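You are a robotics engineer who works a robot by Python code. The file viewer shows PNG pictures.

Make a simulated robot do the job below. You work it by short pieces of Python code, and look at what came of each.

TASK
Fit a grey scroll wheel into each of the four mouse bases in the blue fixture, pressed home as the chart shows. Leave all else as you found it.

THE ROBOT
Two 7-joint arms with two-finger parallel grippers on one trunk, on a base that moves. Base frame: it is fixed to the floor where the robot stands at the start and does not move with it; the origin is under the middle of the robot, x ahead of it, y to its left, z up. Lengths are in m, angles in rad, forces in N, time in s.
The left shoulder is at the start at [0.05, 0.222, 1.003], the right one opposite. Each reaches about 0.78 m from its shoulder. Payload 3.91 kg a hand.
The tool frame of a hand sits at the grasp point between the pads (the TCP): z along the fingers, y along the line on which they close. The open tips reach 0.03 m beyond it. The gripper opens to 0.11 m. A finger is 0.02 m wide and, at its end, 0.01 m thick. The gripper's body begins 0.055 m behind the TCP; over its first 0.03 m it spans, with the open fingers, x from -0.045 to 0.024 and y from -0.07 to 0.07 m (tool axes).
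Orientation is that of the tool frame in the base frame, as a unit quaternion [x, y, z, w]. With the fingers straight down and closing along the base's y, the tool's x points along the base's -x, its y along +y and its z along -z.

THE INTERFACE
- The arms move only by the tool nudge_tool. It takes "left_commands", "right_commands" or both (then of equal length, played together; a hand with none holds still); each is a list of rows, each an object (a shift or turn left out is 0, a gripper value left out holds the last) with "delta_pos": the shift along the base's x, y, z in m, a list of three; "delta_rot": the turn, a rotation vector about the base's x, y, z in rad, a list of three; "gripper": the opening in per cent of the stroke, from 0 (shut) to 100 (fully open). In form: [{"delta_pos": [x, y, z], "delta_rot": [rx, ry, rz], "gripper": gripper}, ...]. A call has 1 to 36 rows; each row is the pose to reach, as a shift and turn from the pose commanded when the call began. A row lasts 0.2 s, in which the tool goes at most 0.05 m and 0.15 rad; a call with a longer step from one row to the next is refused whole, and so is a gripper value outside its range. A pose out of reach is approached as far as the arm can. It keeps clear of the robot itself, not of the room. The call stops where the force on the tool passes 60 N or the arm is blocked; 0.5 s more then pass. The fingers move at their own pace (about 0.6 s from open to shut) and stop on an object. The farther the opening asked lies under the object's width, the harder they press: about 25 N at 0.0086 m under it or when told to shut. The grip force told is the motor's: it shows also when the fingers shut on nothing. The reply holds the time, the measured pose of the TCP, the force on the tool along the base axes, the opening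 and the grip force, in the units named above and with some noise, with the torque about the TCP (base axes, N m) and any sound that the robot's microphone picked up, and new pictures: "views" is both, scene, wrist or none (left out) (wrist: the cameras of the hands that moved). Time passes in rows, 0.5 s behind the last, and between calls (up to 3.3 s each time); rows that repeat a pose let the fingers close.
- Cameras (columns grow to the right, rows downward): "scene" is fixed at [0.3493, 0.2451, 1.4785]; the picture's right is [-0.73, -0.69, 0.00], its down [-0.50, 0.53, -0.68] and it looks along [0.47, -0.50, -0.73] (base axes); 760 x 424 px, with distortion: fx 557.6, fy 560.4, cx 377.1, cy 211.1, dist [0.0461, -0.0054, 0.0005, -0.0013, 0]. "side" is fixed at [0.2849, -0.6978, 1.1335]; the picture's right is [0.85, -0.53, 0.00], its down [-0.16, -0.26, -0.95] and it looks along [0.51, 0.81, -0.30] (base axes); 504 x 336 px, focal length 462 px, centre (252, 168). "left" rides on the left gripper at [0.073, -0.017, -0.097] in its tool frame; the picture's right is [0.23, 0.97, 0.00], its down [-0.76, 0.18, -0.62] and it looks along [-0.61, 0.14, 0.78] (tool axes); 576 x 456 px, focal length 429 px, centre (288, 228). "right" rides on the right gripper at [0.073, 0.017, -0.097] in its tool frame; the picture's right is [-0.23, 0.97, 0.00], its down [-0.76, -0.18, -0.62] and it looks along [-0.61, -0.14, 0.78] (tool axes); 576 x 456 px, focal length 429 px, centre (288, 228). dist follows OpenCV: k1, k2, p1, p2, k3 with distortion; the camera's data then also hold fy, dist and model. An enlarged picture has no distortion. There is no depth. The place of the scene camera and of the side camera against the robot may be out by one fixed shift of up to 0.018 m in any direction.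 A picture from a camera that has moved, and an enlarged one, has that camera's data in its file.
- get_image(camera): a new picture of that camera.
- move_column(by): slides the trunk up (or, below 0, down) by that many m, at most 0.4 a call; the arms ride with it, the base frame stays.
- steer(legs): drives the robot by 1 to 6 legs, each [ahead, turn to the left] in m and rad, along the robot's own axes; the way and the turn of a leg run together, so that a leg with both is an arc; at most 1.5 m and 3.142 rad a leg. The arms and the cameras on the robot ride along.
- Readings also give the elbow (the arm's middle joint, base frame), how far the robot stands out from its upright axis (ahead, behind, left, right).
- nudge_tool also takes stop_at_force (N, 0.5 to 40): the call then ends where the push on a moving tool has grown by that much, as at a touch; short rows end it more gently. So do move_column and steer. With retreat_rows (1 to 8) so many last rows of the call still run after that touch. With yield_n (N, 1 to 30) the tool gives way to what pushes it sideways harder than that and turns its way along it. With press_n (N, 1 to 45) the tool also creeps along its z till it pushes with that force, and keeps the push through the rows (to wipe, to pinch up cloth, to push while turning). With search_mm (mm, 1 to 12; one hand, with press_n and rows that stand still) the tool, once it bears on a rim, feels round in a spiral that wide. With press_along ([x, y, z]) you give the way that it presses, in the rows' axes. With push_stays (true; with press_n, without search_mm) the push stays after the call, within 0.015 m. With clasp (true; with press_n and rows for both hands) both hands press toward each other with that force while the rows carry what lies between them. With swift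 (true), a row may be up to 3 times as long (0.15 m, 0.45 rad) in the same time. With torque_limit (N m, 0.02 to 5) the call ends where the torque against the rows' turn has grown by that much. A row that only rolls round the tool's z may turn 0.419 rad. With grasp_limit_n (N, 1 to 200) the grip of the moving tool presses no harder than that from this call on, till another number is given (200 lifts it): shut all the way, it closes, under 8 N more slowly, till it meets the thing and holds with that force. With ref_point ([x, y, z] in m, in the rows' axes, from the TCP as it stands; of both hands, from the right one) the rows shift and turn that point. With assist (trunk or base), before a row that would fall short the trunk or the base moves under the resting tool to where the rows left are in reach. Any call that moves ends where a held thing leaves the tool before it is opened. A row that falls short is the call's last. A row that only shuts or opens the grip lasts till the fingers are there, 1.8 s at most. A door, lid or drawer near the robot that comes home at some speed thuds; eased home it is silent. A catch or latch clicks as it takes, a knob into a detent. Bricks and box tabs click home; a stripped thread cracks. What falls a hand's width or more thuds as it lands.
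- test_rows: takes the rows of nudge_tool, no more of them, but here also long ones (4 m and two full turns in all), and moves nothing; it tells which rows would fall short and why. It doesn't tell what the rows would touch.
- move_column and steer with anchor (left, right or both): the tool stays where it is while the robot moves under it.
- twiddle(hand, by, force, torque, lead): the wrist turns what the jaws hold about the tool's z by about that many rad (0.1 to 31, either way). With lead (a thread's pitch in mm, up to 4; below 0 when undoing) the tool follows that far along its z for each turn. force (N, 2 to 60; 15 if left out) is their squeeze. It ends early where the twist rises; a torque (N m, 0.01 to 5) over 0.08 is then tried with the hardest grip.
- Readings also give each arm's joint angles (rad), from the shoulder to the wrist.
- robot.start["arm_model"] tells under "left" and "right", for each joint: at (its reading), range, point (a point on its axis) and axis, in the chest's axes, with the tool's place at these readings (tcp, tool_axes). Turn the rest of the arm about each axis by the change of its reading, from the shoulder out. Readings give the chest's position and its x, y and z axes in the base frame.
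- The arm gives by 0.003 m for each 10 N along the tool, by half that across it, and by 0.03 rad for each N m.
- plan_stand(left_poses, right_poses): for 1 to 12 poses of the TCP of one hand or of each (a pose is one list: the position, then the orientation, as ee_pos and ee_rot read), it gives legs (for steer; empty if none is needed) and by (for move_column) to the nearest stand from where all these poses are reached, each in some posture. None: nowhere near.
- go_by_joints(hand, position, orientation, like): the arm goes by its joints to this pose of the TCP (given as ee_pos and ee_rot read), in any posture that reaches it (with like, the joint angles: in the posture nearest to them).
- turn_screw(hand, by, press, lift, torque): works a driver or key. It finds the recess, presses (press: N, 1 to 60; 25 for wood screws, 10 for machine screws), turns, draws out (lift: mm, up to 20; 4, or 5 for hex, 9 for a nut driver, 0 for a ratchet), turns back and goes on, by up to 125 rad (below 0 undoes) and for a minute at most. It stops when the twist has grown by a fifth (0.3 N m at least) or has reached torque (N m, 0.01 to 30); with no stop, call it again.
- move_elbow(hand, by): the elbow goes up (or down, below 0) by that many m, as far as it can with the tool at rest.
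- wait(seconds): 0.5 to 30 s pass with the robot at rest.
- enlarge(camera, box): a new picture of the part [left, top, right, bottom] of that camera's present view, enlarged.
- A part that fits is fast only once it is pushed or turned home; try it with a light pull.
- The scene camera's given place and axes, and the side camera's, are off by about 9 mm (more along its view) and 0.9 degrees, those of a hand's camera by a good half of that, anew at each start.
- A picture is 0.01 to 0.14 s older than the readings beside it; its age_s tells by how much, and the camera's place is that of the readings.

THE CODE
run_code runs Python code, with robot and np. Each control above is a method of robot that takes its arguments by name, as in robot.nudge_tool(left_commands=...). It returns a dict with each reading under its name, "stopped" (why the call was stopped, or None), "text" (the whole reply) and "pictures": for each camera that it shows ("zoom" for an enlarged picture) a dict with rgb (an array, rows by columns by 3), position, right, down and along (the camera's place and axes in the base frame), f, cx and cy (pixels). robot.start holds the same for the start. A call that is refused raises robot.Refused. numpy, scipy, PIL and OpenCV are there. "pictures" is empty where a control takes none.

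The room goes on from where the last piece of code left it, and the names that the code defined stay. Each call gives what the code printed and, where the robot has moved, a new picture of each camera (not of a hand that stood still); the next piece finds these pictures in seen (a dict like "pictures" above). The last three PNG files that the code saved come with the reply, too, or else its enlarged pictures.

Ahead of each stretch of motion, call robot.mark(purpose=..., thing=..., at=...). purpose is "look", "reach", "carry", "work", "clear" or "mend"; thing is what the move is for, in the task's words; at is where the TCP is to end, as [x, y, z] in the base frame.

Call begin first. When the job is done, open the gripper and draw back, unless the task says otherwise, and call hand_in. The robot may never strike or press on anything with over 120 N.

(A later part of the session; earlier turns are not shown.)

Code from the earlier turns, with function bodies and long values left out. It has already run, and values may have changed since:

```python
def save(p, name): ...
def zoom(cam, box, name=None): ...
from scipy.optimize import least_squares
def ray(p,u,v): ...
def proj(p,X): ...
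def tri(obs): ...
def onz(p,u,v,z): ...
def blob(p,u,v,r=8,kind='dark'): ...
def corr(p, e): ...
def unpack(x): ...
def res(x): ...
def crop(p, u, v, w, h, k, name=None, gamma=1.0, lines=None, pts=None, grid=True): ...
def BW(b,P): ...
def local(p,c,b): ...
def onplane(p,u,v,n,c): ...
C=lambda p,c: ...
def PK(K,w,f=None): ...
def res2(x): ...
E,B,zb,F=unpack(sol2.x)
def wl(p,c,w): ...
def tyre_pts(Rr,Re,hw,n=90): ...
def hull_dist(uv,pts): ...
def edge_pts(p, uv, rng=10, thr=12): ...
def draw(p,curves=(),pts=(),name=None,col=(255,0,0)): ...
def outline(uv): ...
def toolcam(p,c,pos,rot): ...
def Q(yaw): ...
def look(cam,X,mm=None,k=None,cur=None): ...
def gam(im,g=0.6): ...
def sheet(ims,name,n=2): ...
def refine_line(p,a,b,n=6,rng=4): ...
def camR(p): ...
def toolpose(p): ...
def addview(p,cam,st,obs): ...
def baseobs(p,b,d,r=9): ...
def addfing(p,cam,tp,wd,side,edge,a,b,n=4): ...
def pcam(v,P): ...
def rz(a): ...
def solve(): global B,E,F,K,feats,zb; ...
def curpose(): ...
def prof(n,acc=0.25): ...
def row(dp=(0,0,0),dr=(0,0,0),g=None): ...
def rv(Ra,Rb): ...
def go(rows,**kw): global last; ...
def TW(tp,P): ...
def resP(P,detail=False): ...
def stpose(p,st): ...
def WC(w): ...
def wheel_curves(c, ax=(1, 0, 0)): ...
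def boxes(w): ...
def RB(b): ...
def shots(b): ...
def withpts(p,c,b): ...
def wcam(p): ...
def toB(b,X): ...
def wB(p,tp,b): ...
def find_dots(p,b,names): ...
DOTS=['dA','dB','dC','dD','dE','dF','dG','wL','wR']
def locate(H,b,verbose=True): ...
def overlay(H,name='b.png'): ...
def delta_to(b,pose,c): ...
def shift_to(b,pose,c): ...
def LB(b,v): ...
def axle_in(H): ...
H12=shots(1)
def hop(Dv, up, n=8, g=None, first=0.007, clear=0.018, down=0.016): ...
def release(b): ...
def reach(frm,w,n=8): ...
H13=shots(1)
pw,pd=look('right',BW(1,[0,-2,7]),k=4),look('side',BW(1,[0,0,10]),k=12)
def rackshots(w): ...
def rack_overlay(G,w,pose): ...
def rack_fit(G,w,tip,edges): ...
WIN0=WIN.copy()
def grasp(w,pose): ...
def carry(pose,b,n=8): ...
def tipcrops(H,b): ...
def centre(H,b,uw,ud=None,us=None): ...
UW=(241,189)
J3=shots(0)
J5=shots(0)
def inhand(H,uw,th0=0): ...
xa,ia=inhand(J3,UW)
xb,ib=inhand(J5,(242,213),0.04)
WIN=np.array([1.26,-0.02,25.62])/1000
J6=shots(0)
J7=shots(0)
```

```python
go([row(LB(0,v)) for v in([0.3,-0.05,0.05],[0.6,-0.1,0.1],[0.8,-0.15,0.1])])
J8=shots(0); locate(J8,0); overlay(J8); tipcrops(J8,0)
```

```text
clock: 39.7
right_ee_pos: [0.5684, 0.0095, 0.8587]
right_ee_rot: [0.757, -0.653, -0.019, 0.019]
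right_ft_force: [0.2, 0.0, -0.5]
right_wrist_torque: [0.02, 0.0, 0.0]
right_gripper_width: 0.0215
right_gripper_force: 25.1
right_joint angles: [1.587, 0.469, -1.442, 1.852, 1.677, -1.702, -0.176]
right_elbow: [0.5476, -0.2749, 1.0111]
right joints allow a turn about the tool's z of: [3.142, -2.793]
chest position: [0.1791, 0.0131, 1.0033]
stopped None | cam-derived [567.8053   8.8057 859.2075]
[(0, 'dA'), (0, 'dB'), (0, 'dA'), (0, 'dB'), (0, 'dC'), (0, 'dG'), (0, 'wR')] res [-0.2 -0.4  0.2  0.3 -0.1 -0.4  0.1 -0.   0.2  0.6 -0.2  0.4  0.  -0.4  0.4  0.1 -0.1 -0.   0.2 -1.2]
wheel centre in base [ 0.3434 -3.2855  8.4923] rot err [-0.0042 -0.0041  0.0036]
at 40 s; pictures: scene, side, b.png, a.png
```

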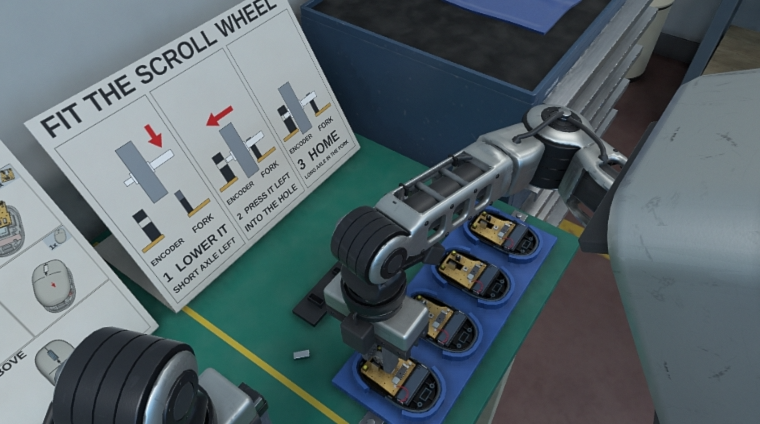

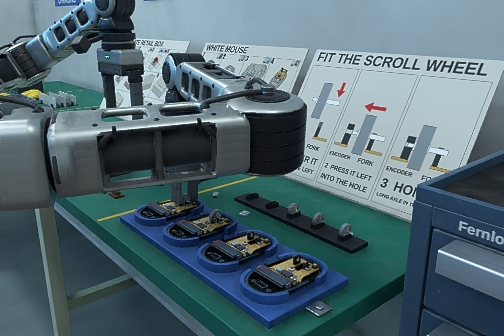

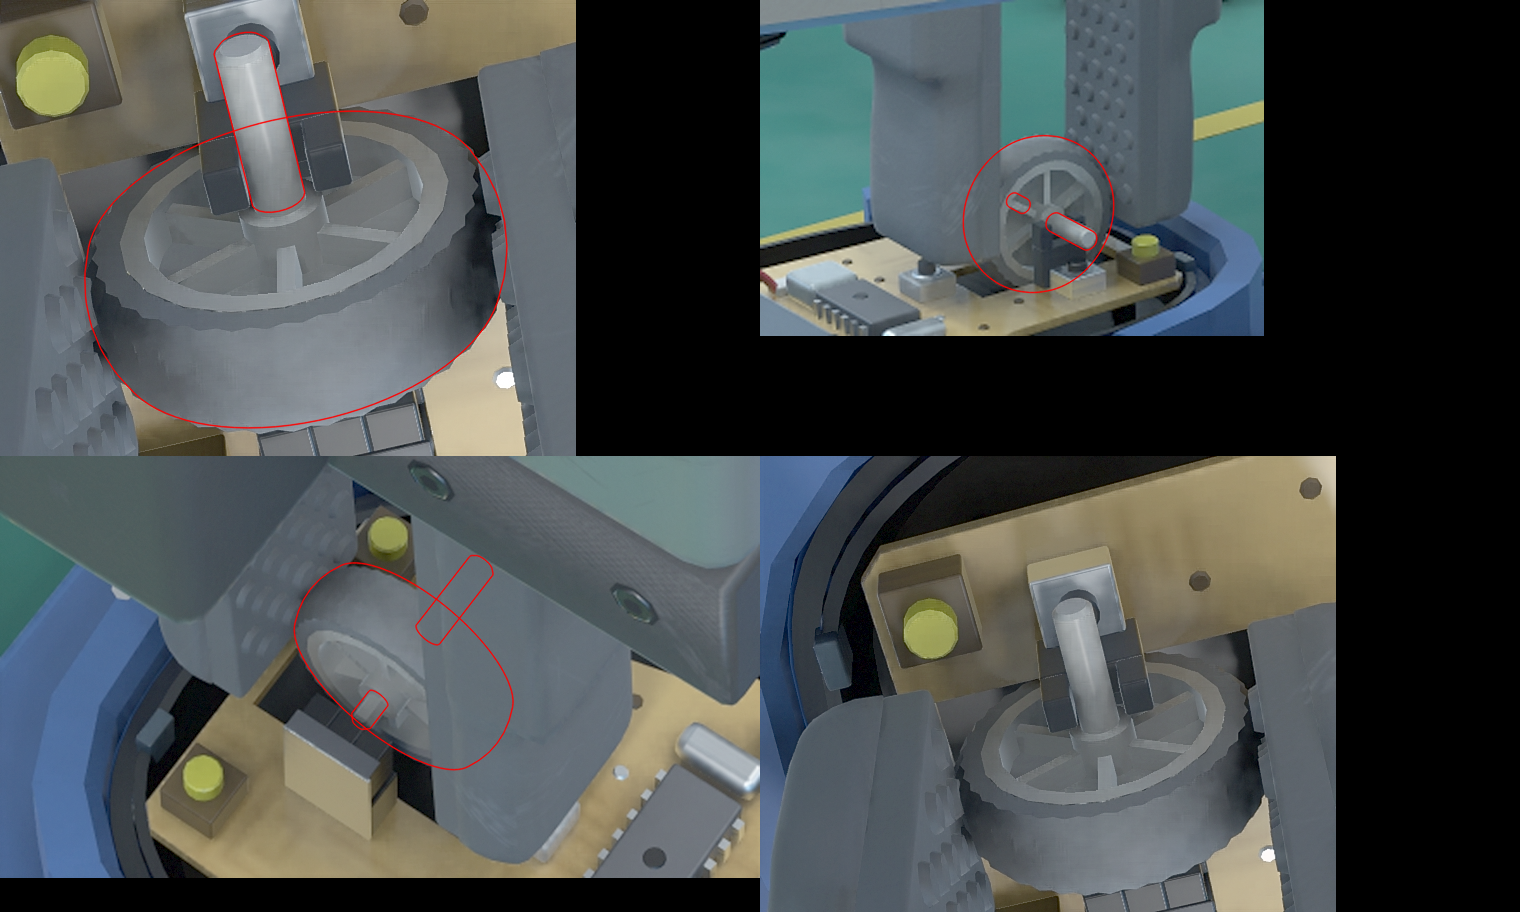

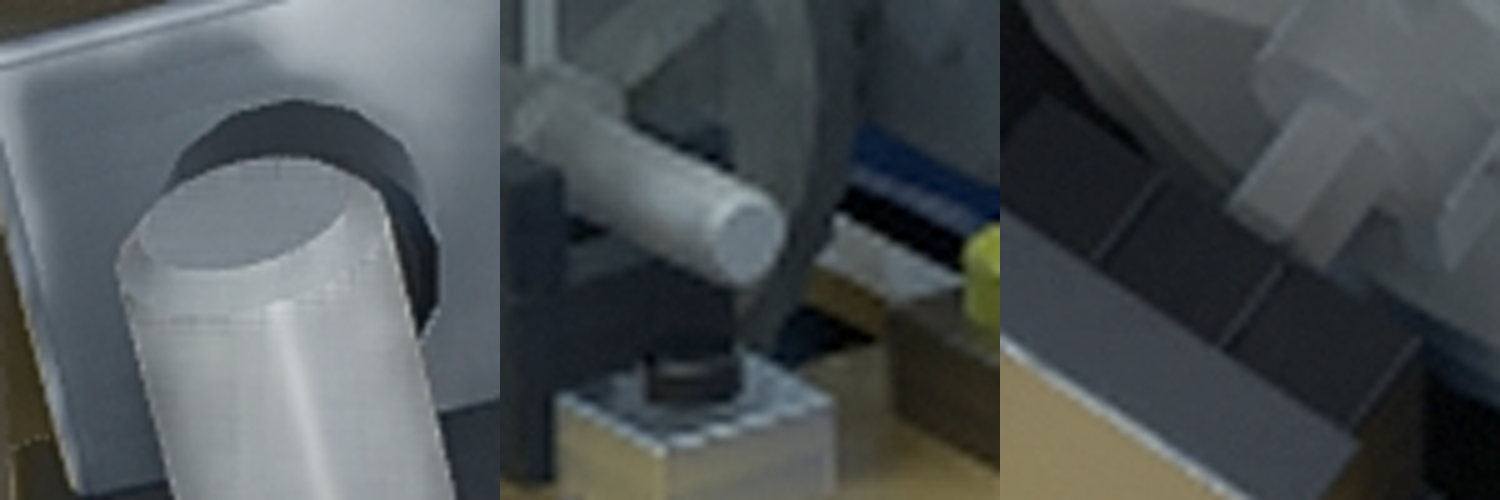

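```python
robot.mark(purpose='work',thing='grey scroll wheel',at=[float(v) for v in BW(0,[0.1,0.5,7.4])-RB(0)@WIN])
go([row(LB(0,v)) for v in([-0.1,0.1,-0.7],[-0.2,0.5,-1.1],[-0.25,1.2,-1.1],[-0.25,1.9,-1.1],[-0.25,2.6,-1.1])],stop_at_force=6)
J9=shots(0); locate(J9,0); overlay(J9); tipcrops(J9,0)
```

```text
clock: 41.0
right_ee_pos: [0.5677, 0.0104, 0.858]
right_ee_rot: [0.757, -0.653, -0.019, 0.019]
right_ft_force: [0.3, -0.6, -0.4]
right_wrist_torque: [-0.01, 0.0, 0.05]
right_gripper_width: 0.0215
right_gripper_force: 24.9
right_joint angles: [1.587, 0.464, -1.442, 1.852, 1.677, -1.702, -0.171]
right_elbow: [0.5509, -0.2733, 1.0111]
right joints allow a turn about the tool's z of: [3.142, -2.793]
chest position: [0.179, 0.0131, 1.0034]
stopped None | cam-derived [566.643   11.1715 859.1587]
[(0, 'dA'), (0, 'wL'), (0, 'dA'), (0, 'dB'), (0, 'dC'), (0, 'dG'), (0, 'wL'), (0, 'wR')] res [-0.3 -0.3 -0.2 -0.2 -0.  -0.2  0.1 -0.1 -0.1  1.1  0.1  2.3  0.3 -0.4  0.3 -0.3  0.7 -0.2 -0.3  0.   0.3 -1.1]
wheel centre in base [ 0.0314 -1.2449  8.1565] rot err [-0.0047 -0.0025  0.003 ]
at 41 s; pictures: scene, side, b.png, a.png
```

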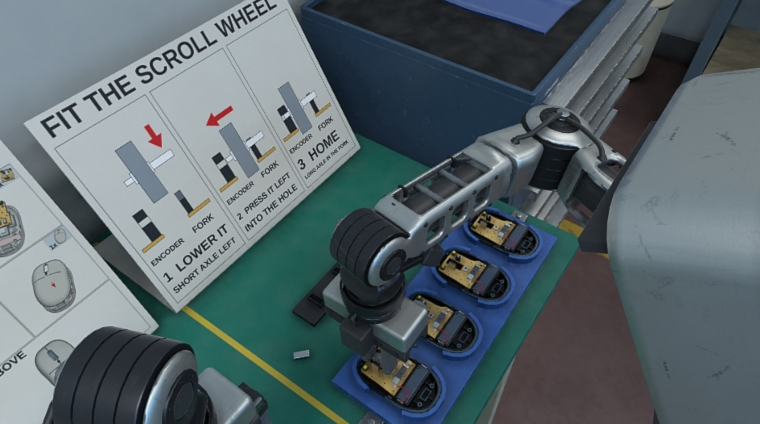

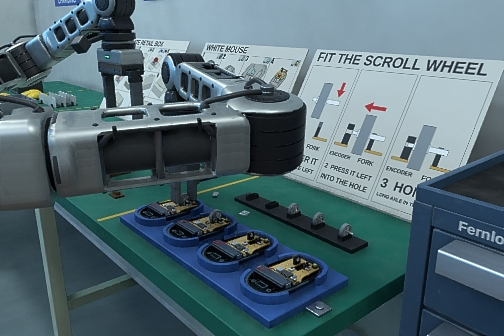

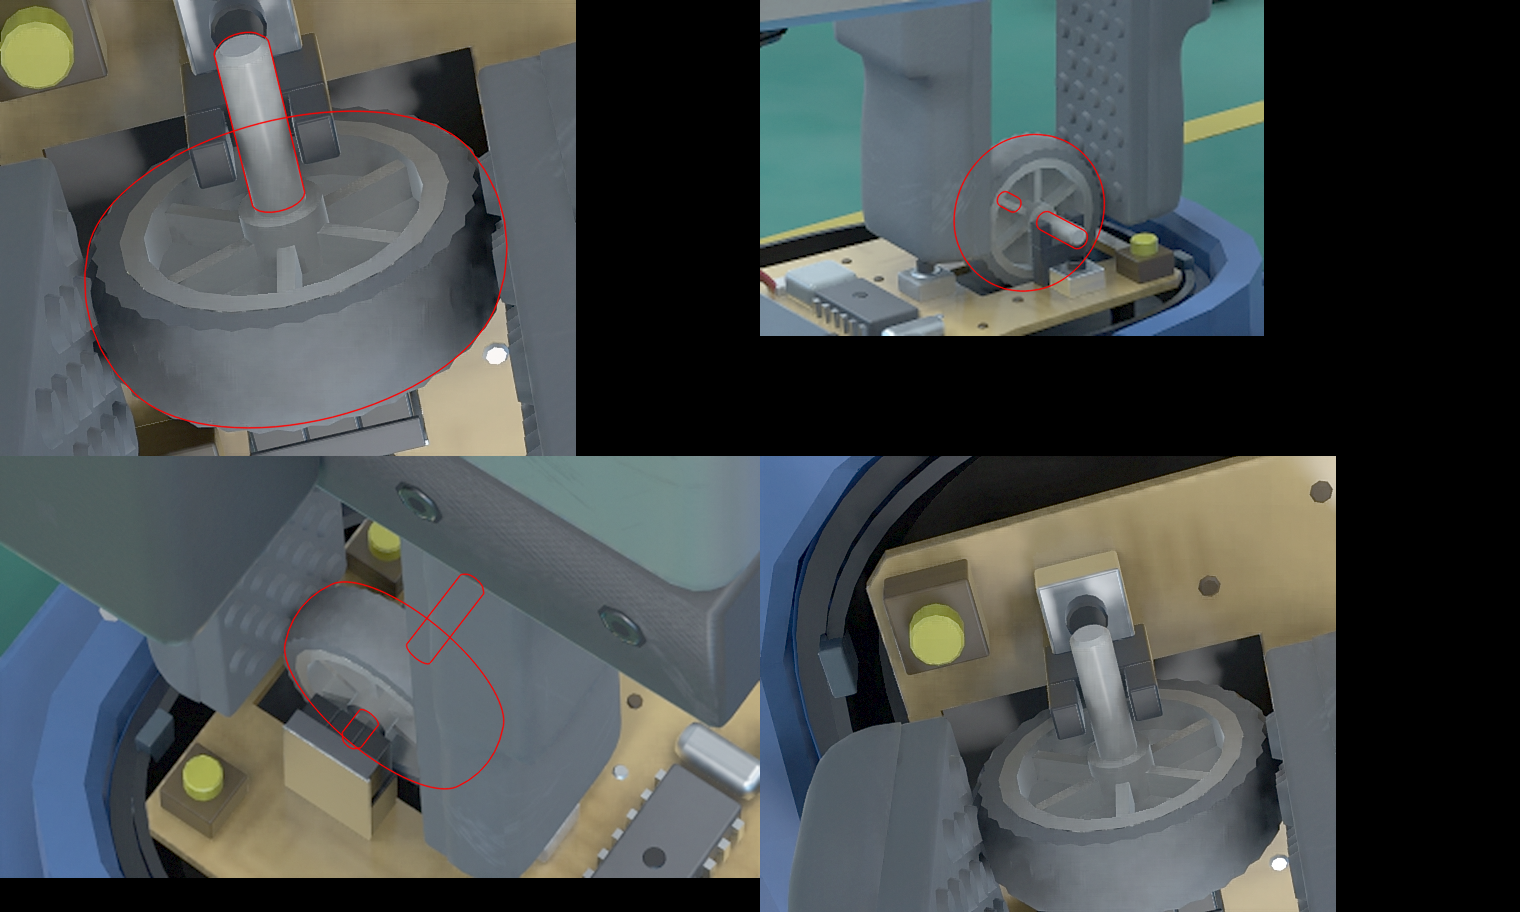

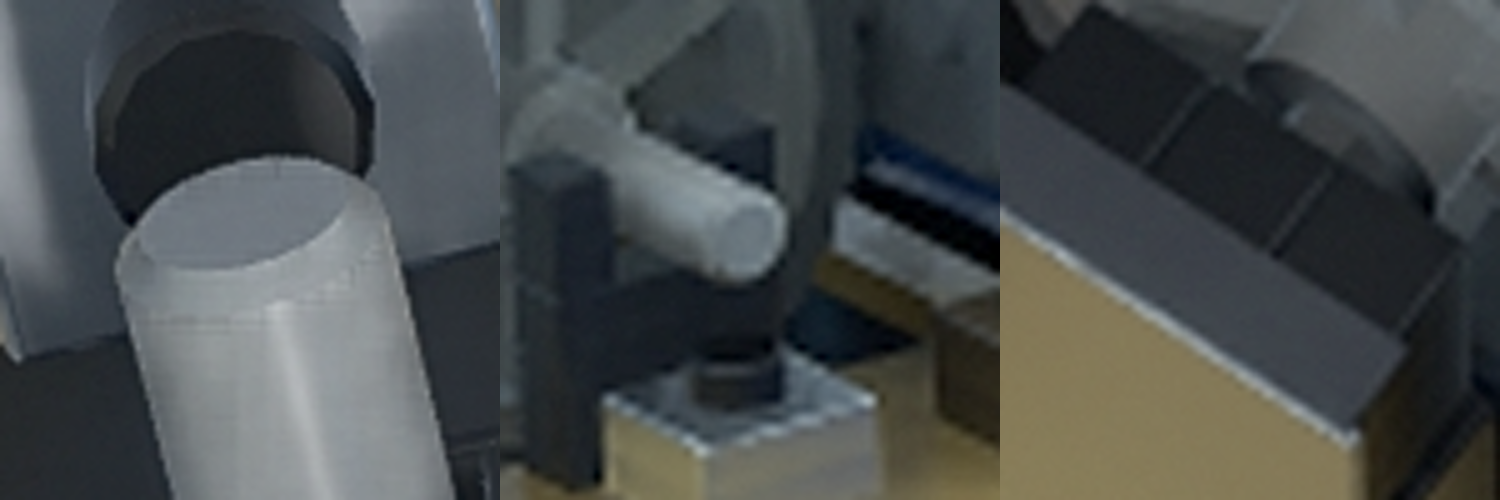

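```python
def press(b,ytot,z0,zs=2.3,n=8):
    return go([row(LB(b,[0,ytot*i/n,-z0*min(1,i/1.5)-zs*i/n])) for i in range(1,n+1)],stop_at_force=17)
def depthview(Hs):
    sheet([crop(H['w'],280,150,200,240,3,None,0.6)['rgb'] for H in Hs]+[crop(Hs[-1]['d'],310,240,130,130,5,None,0.7)['rgb']],'a.png',3)
press(0,8.8,0.7)
J10=shots(0); locate(J10,0); overlay(J10); depthview([H12,J10])
```

```text
clock: 43.3
right_ee_pos: [0.5666, 0.0144, 0.8573]
right_ee_rot: [0.757, -0.653, -0.017, 0.024]
right_ft_force: [-2.2, -3.8, -0.3]
right_wrist_torque: [-0.08, 0.07, 0.01]
right_gripper_width: 0.0215
right_gripper_force: 24.6
right_joint angles: [1.587, 0.447, -1.445, 1.838, 1.676, -1.71, -0.168]
right_elbow: [0.5464, -0.2685, 1.0115]
right joints allow a turn about the tool's z of: [3.142, -2.793]
chest position: [0.1789, 0.0131, 1.0033]
stopped in row 8 (right hand): the force on the tool changed by as much as was asked; the commanded pose now lies on the row's line, as far along as the tool got
stopped stopped in row 8 (right hand): the force on the tool changed by as much as was asked; the commanded pose now lies on the row's line, as far along as the tool got | cam-derived [566.9939  14.4455 858.6621]
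[(0, 'dA'), (0, 'wL'), (0, 'dA'), (0, 'dB'), (0, 'dC'), (0, 'dG'), (0, 'wL'), (0, 'wR')] res [ 0.   0.5 -0.8 -0.2  0.   0.5  0.8 -0.1  0.8 -0.7 -1.5 -0.4 -0.6 -0.2  0.8  0.3  0.  -0.3 -1.  -0.7 -0.2 -3.7]
wheel centre in base [0.0965 1.4482 6.5972] rot err [ 0.0058 -0.0034  0.008 ]
at 43 s; pictures: scene, side, b.png, a.png
```

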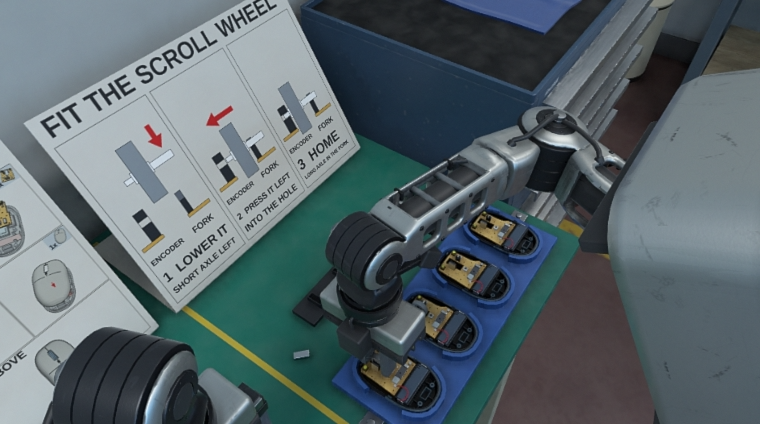

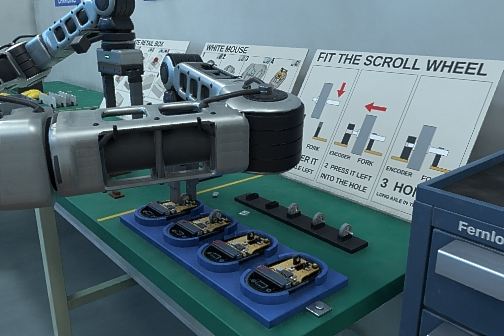

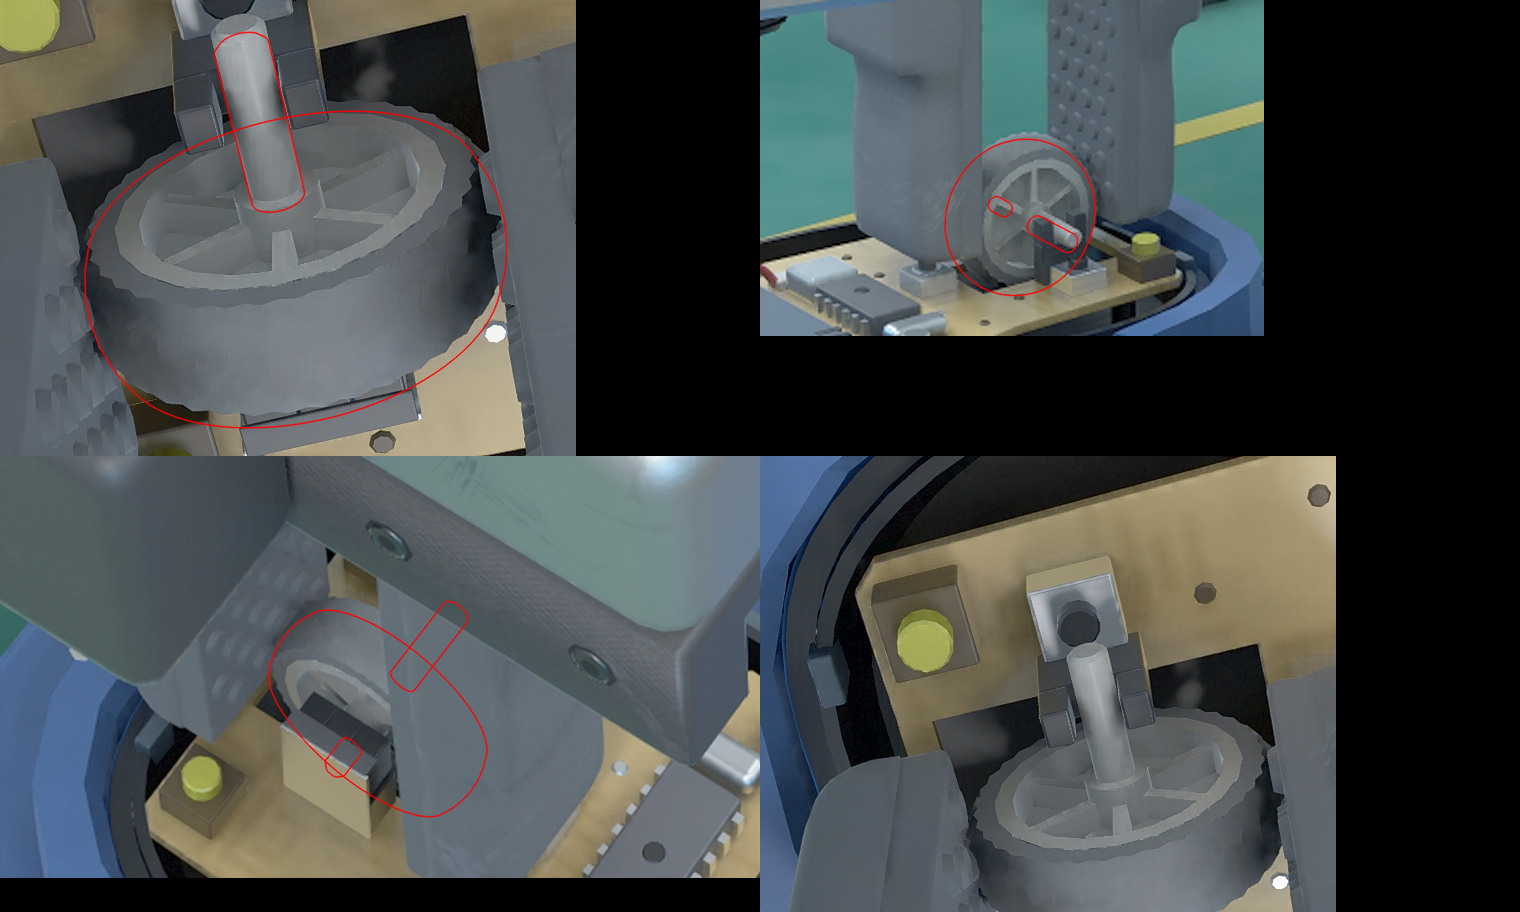

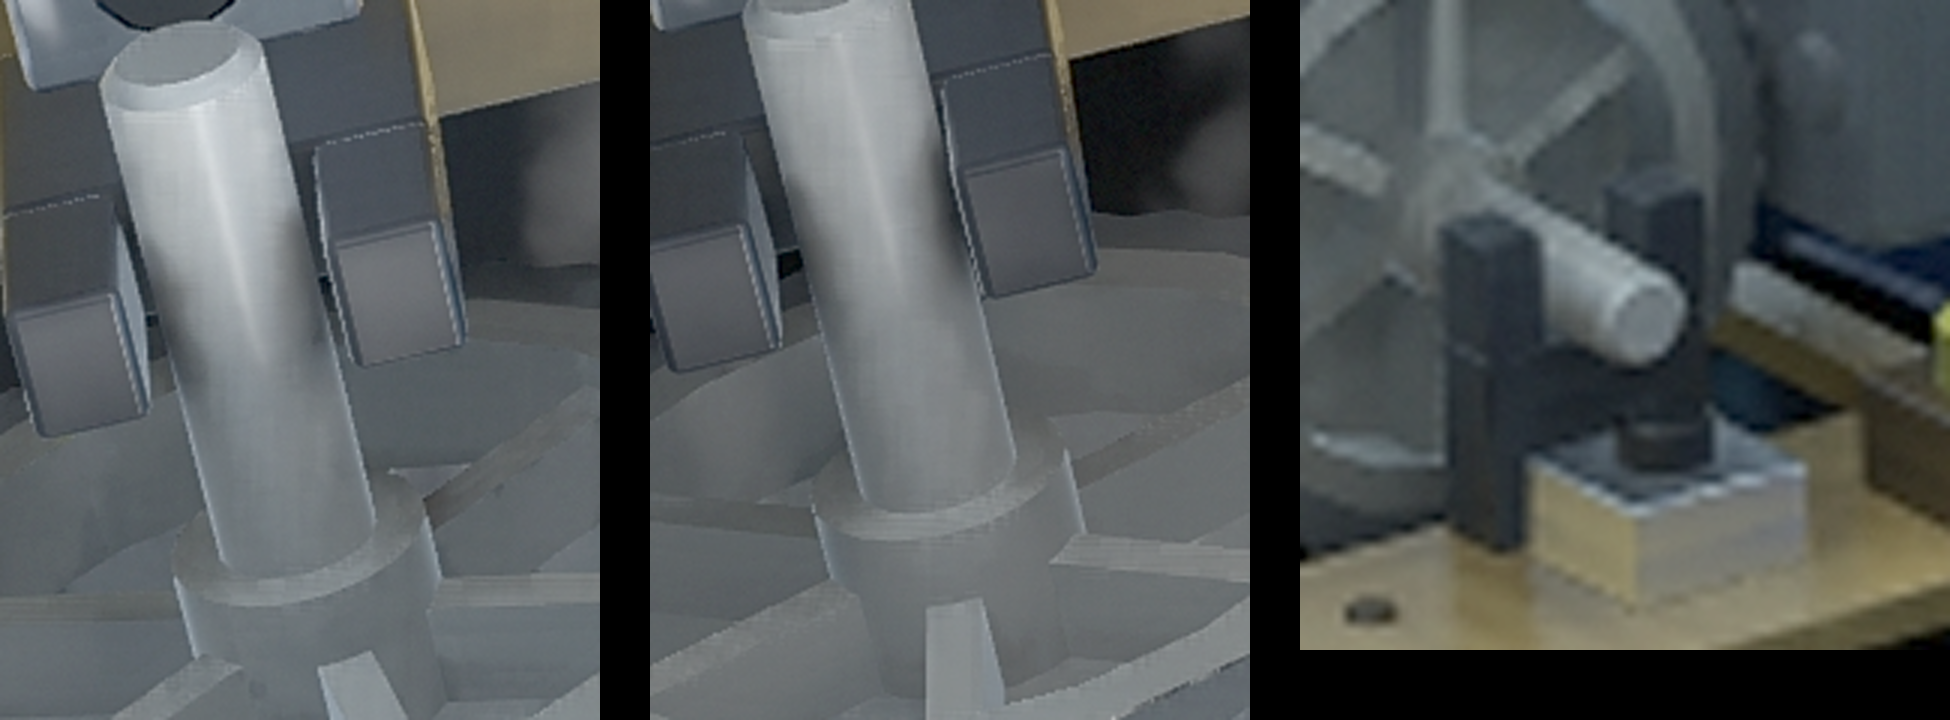

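```python
def pull(b,dx=0,dz=-0.3,y=4.0,f=7.5):
    return go([row(LB(b,[dx*min(1,i/2),-y*i/4,dz*min(1,i/2)])) for i in range(1,5)],stop_at_force=f)
pull(0,-0.5,-0.2)
J11=shots(0); locate(J11,0); overlay(J11); depthview([J10,J11])
```

```text
clock: 44.4
right_ee_pos: [0.5673, 0.0127, 0.8584]
right_ee_rot: [0.756, -0.654, -0.02, 0.014]
right_ft_force: [0.6, 5.6, 1.7]
right_wrist_torque: [0.17, 0.03, -0.05]
right_gripper_width: 0.0215
right_gripper_force: 24.9
right_joint angles: [1.581, 0.464, -1.438, 1.857, 1.669, -1.695, -0.168]
right_elbow: [0.5486, -0.272, 1.0101]
right joints allow a turn about the tool's z of: [3.142, -2.793]
chest position: [0.1789, 0.0136, 1.0034]
stopped None | cam-derived [567.3483  13.591  857.9201]
[(0, 'dA'), (0, 'dB'), (0, 'wL'), (0, 'dA'), (0, 'dB'), (0, 'dC'), (0, 'dG'), (0, 'wR')] res [-1.1  1.8  0.6  0.6 -0.9 -1.4 -0.6  1.1  0.6  0.3  2.3 -1.6 -0.6 -3.3  0.9 -0.3 -0.1  0.1 -0.7 -1.8 -0.4 -0.2]
wheel centre in base [0.0923 1.5385 6.1149] rot err [-0.0083  0.0053  0.0045]
at 44 s; pictures: scene, side, b.png, a.png
```

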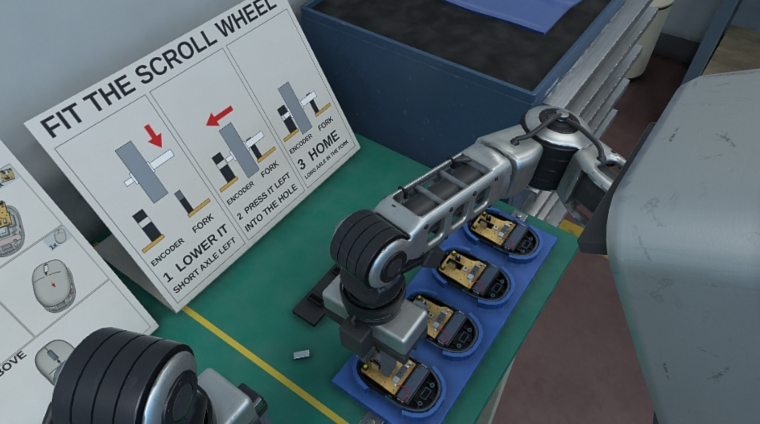

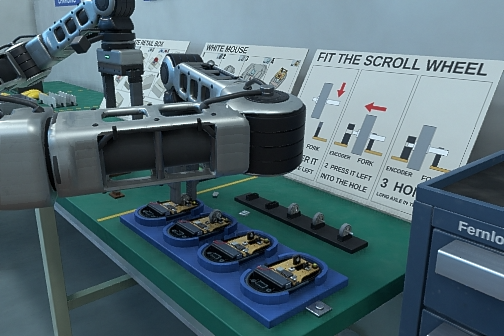

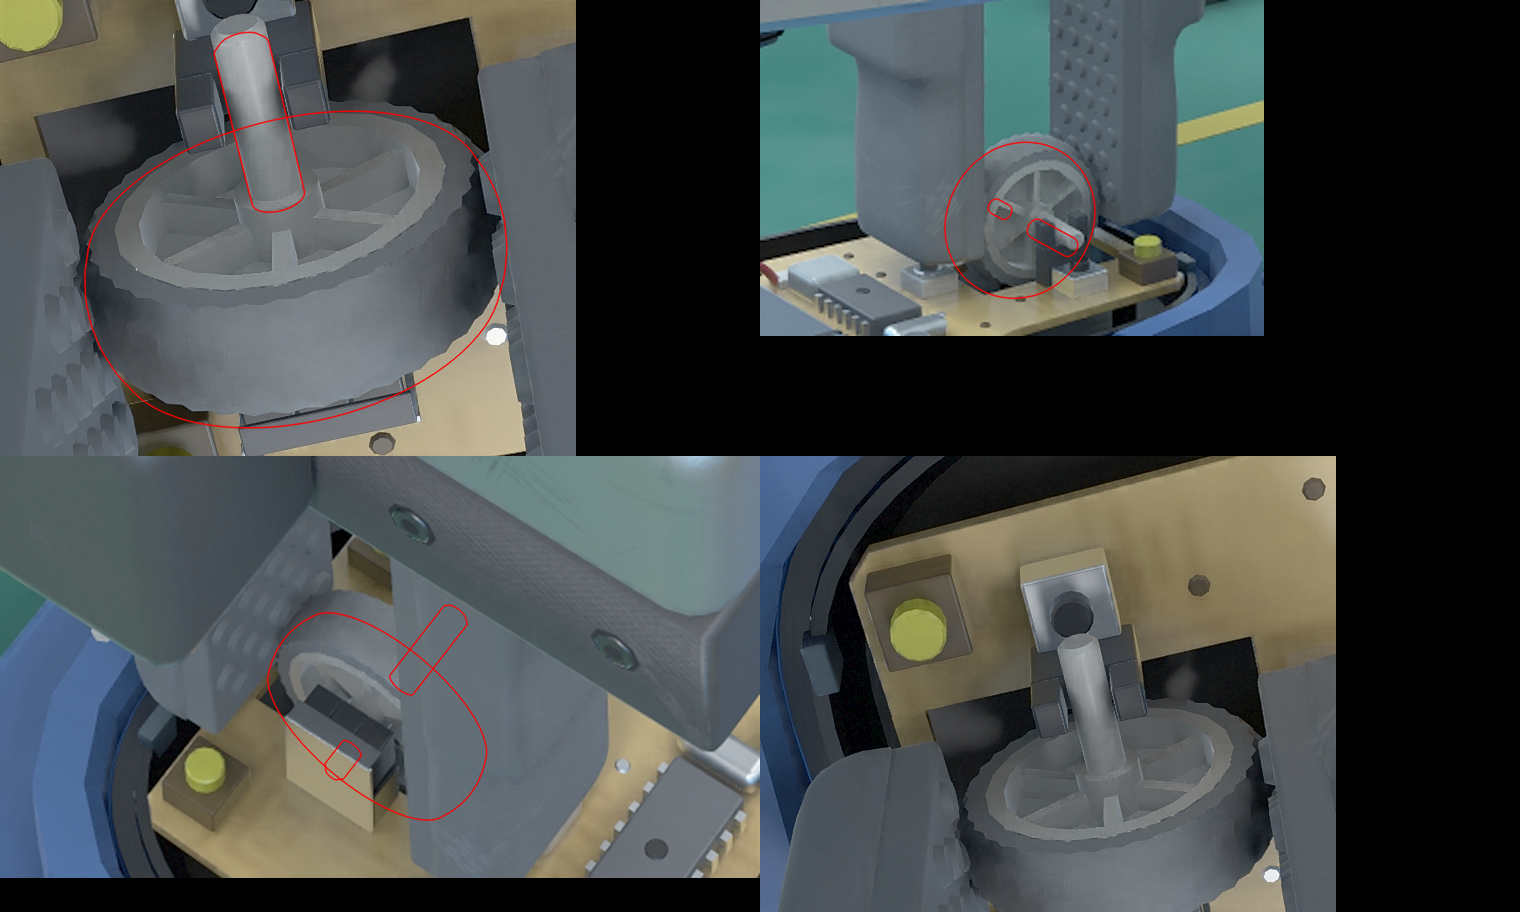

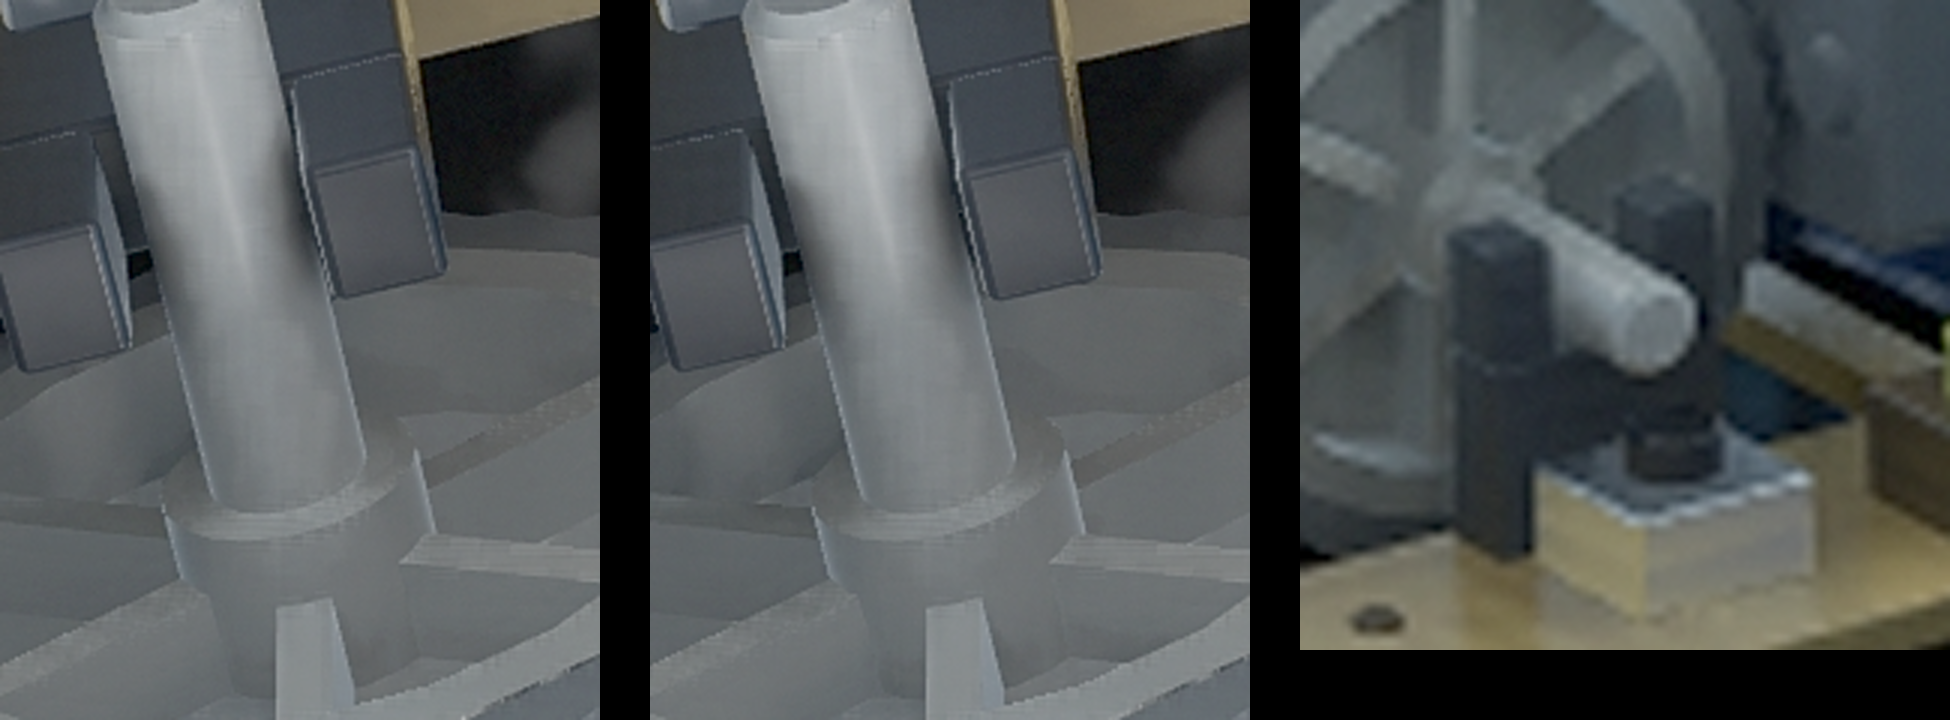

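```python
def release(b,dy=0):
    robot.mark(purpose='clear',thing='grey scroll wheel',at=[float(v) for v in BW(b,[0.1,0.4,7.4])-RB(b)@WIN+[0,0,0.018]])
    o=LB(b,[0,dy,0.3])
    go([row(o),row(o,g=29),row(o+[0,0,0.007],g=31),row(o+[0,0,0.018],g=33)][(0 if dy else 1):])
def seatcheck(b):
    ps=look('scene',BW(b,[-20,0,3]),k=7); pd=look('side',BW(b,[-15,0,5]),k=8)
    return [draw(dict(rgb=gam(p['rgb'],0.7)),pts=[proj(C(p,c),BW(b,F[f]*1000)) for f in DOTS+['IC','YL','YR','CB']]) for p,c in((ps,'scene'),(pd,'side'))]
release(0,1.6)
WIN=WIN0.copy()
J12=shots(0); pt,Rt=locate(J12,0); sheet(seatcheck(0)+[gam(J12['f']['rgb']),gam(J12['d']['rgb'])],'a.png')
```

```text
clock: 45.9
right_ee_pos: [0.5679, 0.0112, 0.8745]
right_ee_rot: [0.756, -0.654, -0.017, 0.019]
right_ft_force: [-0.6, 0.0, 0.0]
right_wrist_torque: [0.01, 0.0, 0.0]
right_gripper_width: 0.0367
right_gripper_force: 0.0
right_joint angles: [1.611, 0.457, -1.417, 1.841, 1.702, -1.735, -0.168]
right_elbow: [0.5482, -0.2739, 1.0192]
right joints allow a turn about the tool's z of: [3.142, -2.793]
chest position: [0.179, 0.0131, 1.0034]
stopped None | cam-derived [568.1988  11.7141 874.1685]
[(0, 'dA'), (0, 'dB'), (0, 'wL'), (0, 'dA'), (0, 'dB'), (0, 'dC'), (0, 'dD'), (0, 'wL'), (0, 'wR')] res [-0.3 -0.1 -0.  -0.  -0.3 -0.3 -0.3  0.   0.1 -0.1  0.4  0.1 -0.2  0.1  0.2 -0.4  0.9  1.  -0.  -0.6  0.4 -0.3  0.1 -0.5]
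wheel centre in base [ 0.536  -1.4398 24.8234] rot err [-0.0012  0.0007  0.0039]
at 46 s; pictures: scene, right, side, a.png
```

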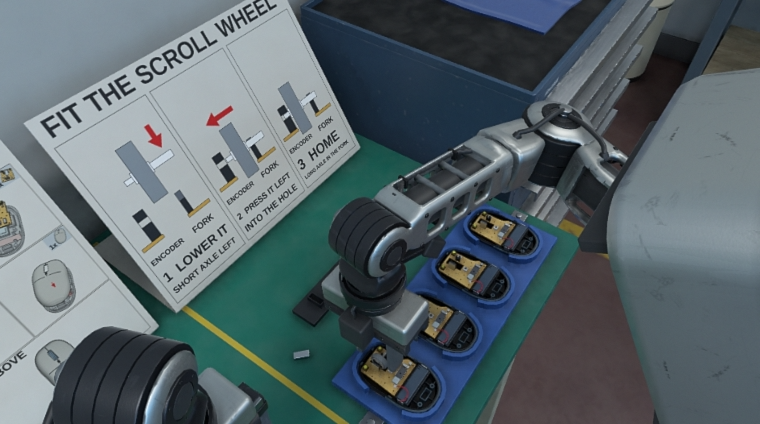

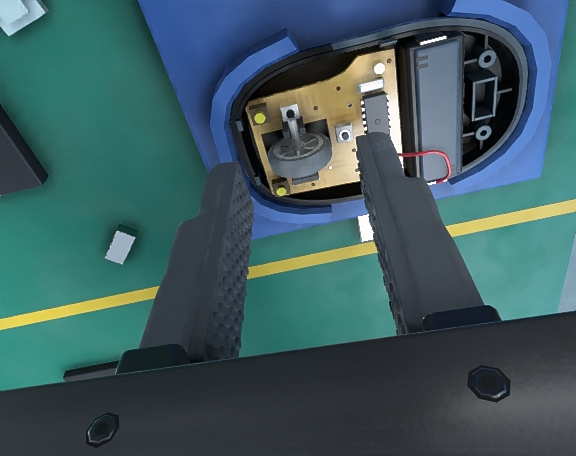

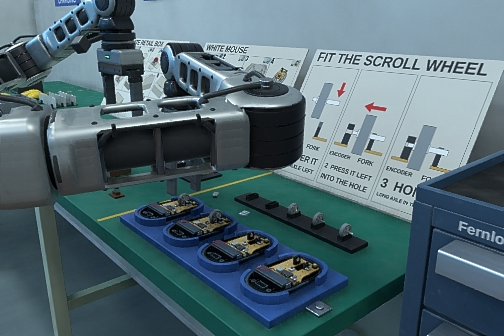

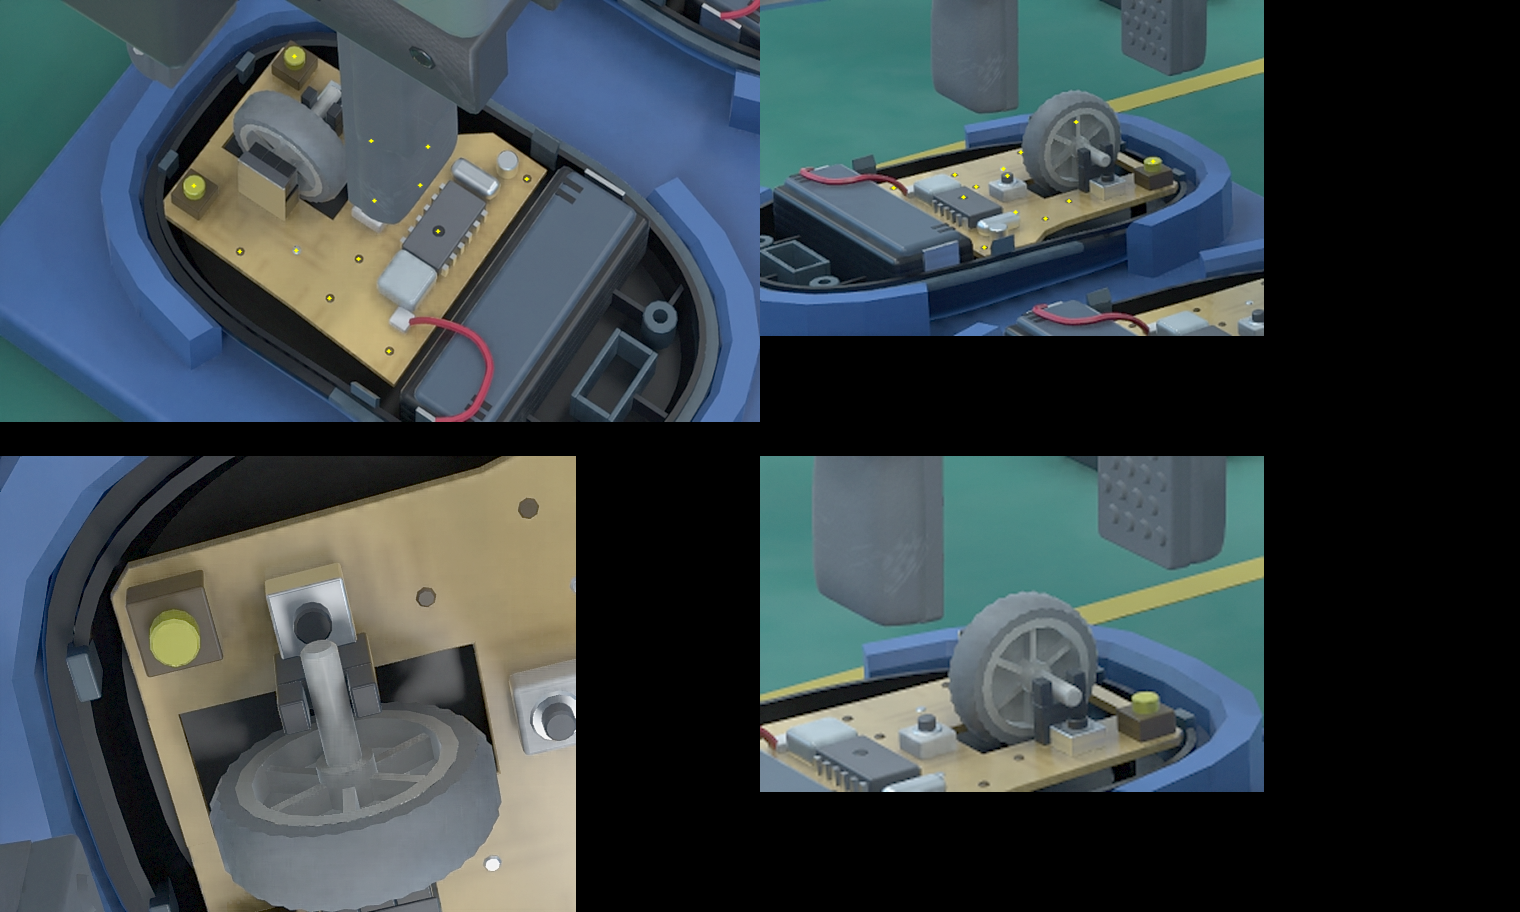

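```python
print('long tip',tri([(wB(J12['f'],J12['pose'],0),319,191),(local(J12['d'],'side',0),315,241.5)]), onz(wB(J12['f'],J12['pose'],0),319,191,7.4), onz(wB(pw,H13['pose'],1),272.5,105.5,7.4))
def reach(frm,w,n=8):
    tgt=WC(w)-RB(1)@WIN0
    robot.mark(purpose='reach',thing='grey scroll wheel',at=[float(v) for v in tgt])
    go(hop(tgt+[0,0,0.006]-frm,0.018,n,clear=0,down=0.015)[2:])
reach(pt,3,10)
G2=rackshots(3); rack_overlay(G2,3,G2['tp'])
```

```text
long tip (array([ -0.092 , -13.4029,   7.4321]), [0.0547, 0.0547]) [ -0.1326 -13.3512   7.4   ] [ -0.0769 -13.327    7.4   ]
clock: 48.9
right_ee_pos: [0.7268, -0.1624, 0.8542]
right_ee_rot: [0.757, -0.653, -0.019, 0.015]
right_ft_force: [0.2, 0.1, -0.2]
right_wrist_torque: [0.0, 0.0, 0.03]
right_gripper_width: 0.0367
right_gripper_force: 0.1
right_joint angles: [1.562, 0.735, -1.422, 1.365, 1.569, -1.744, -0.937]
right_elbow: [0.5184, -0.3449, 1.004]
right joints allow a turn about the tool's z of: [3.84, -1.92]
chest position: [0.1776, 0.0144, 1.0048]
stopped None | cam-derived [ 726.7259 -163.5182  855.6569]
wheel in tool [ 0.7783 -0.0327 31.95  ] axis [ 0.9999 -0.0039 -0.0093]
at 49 s; pictures: scene, right, side, a.png
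```

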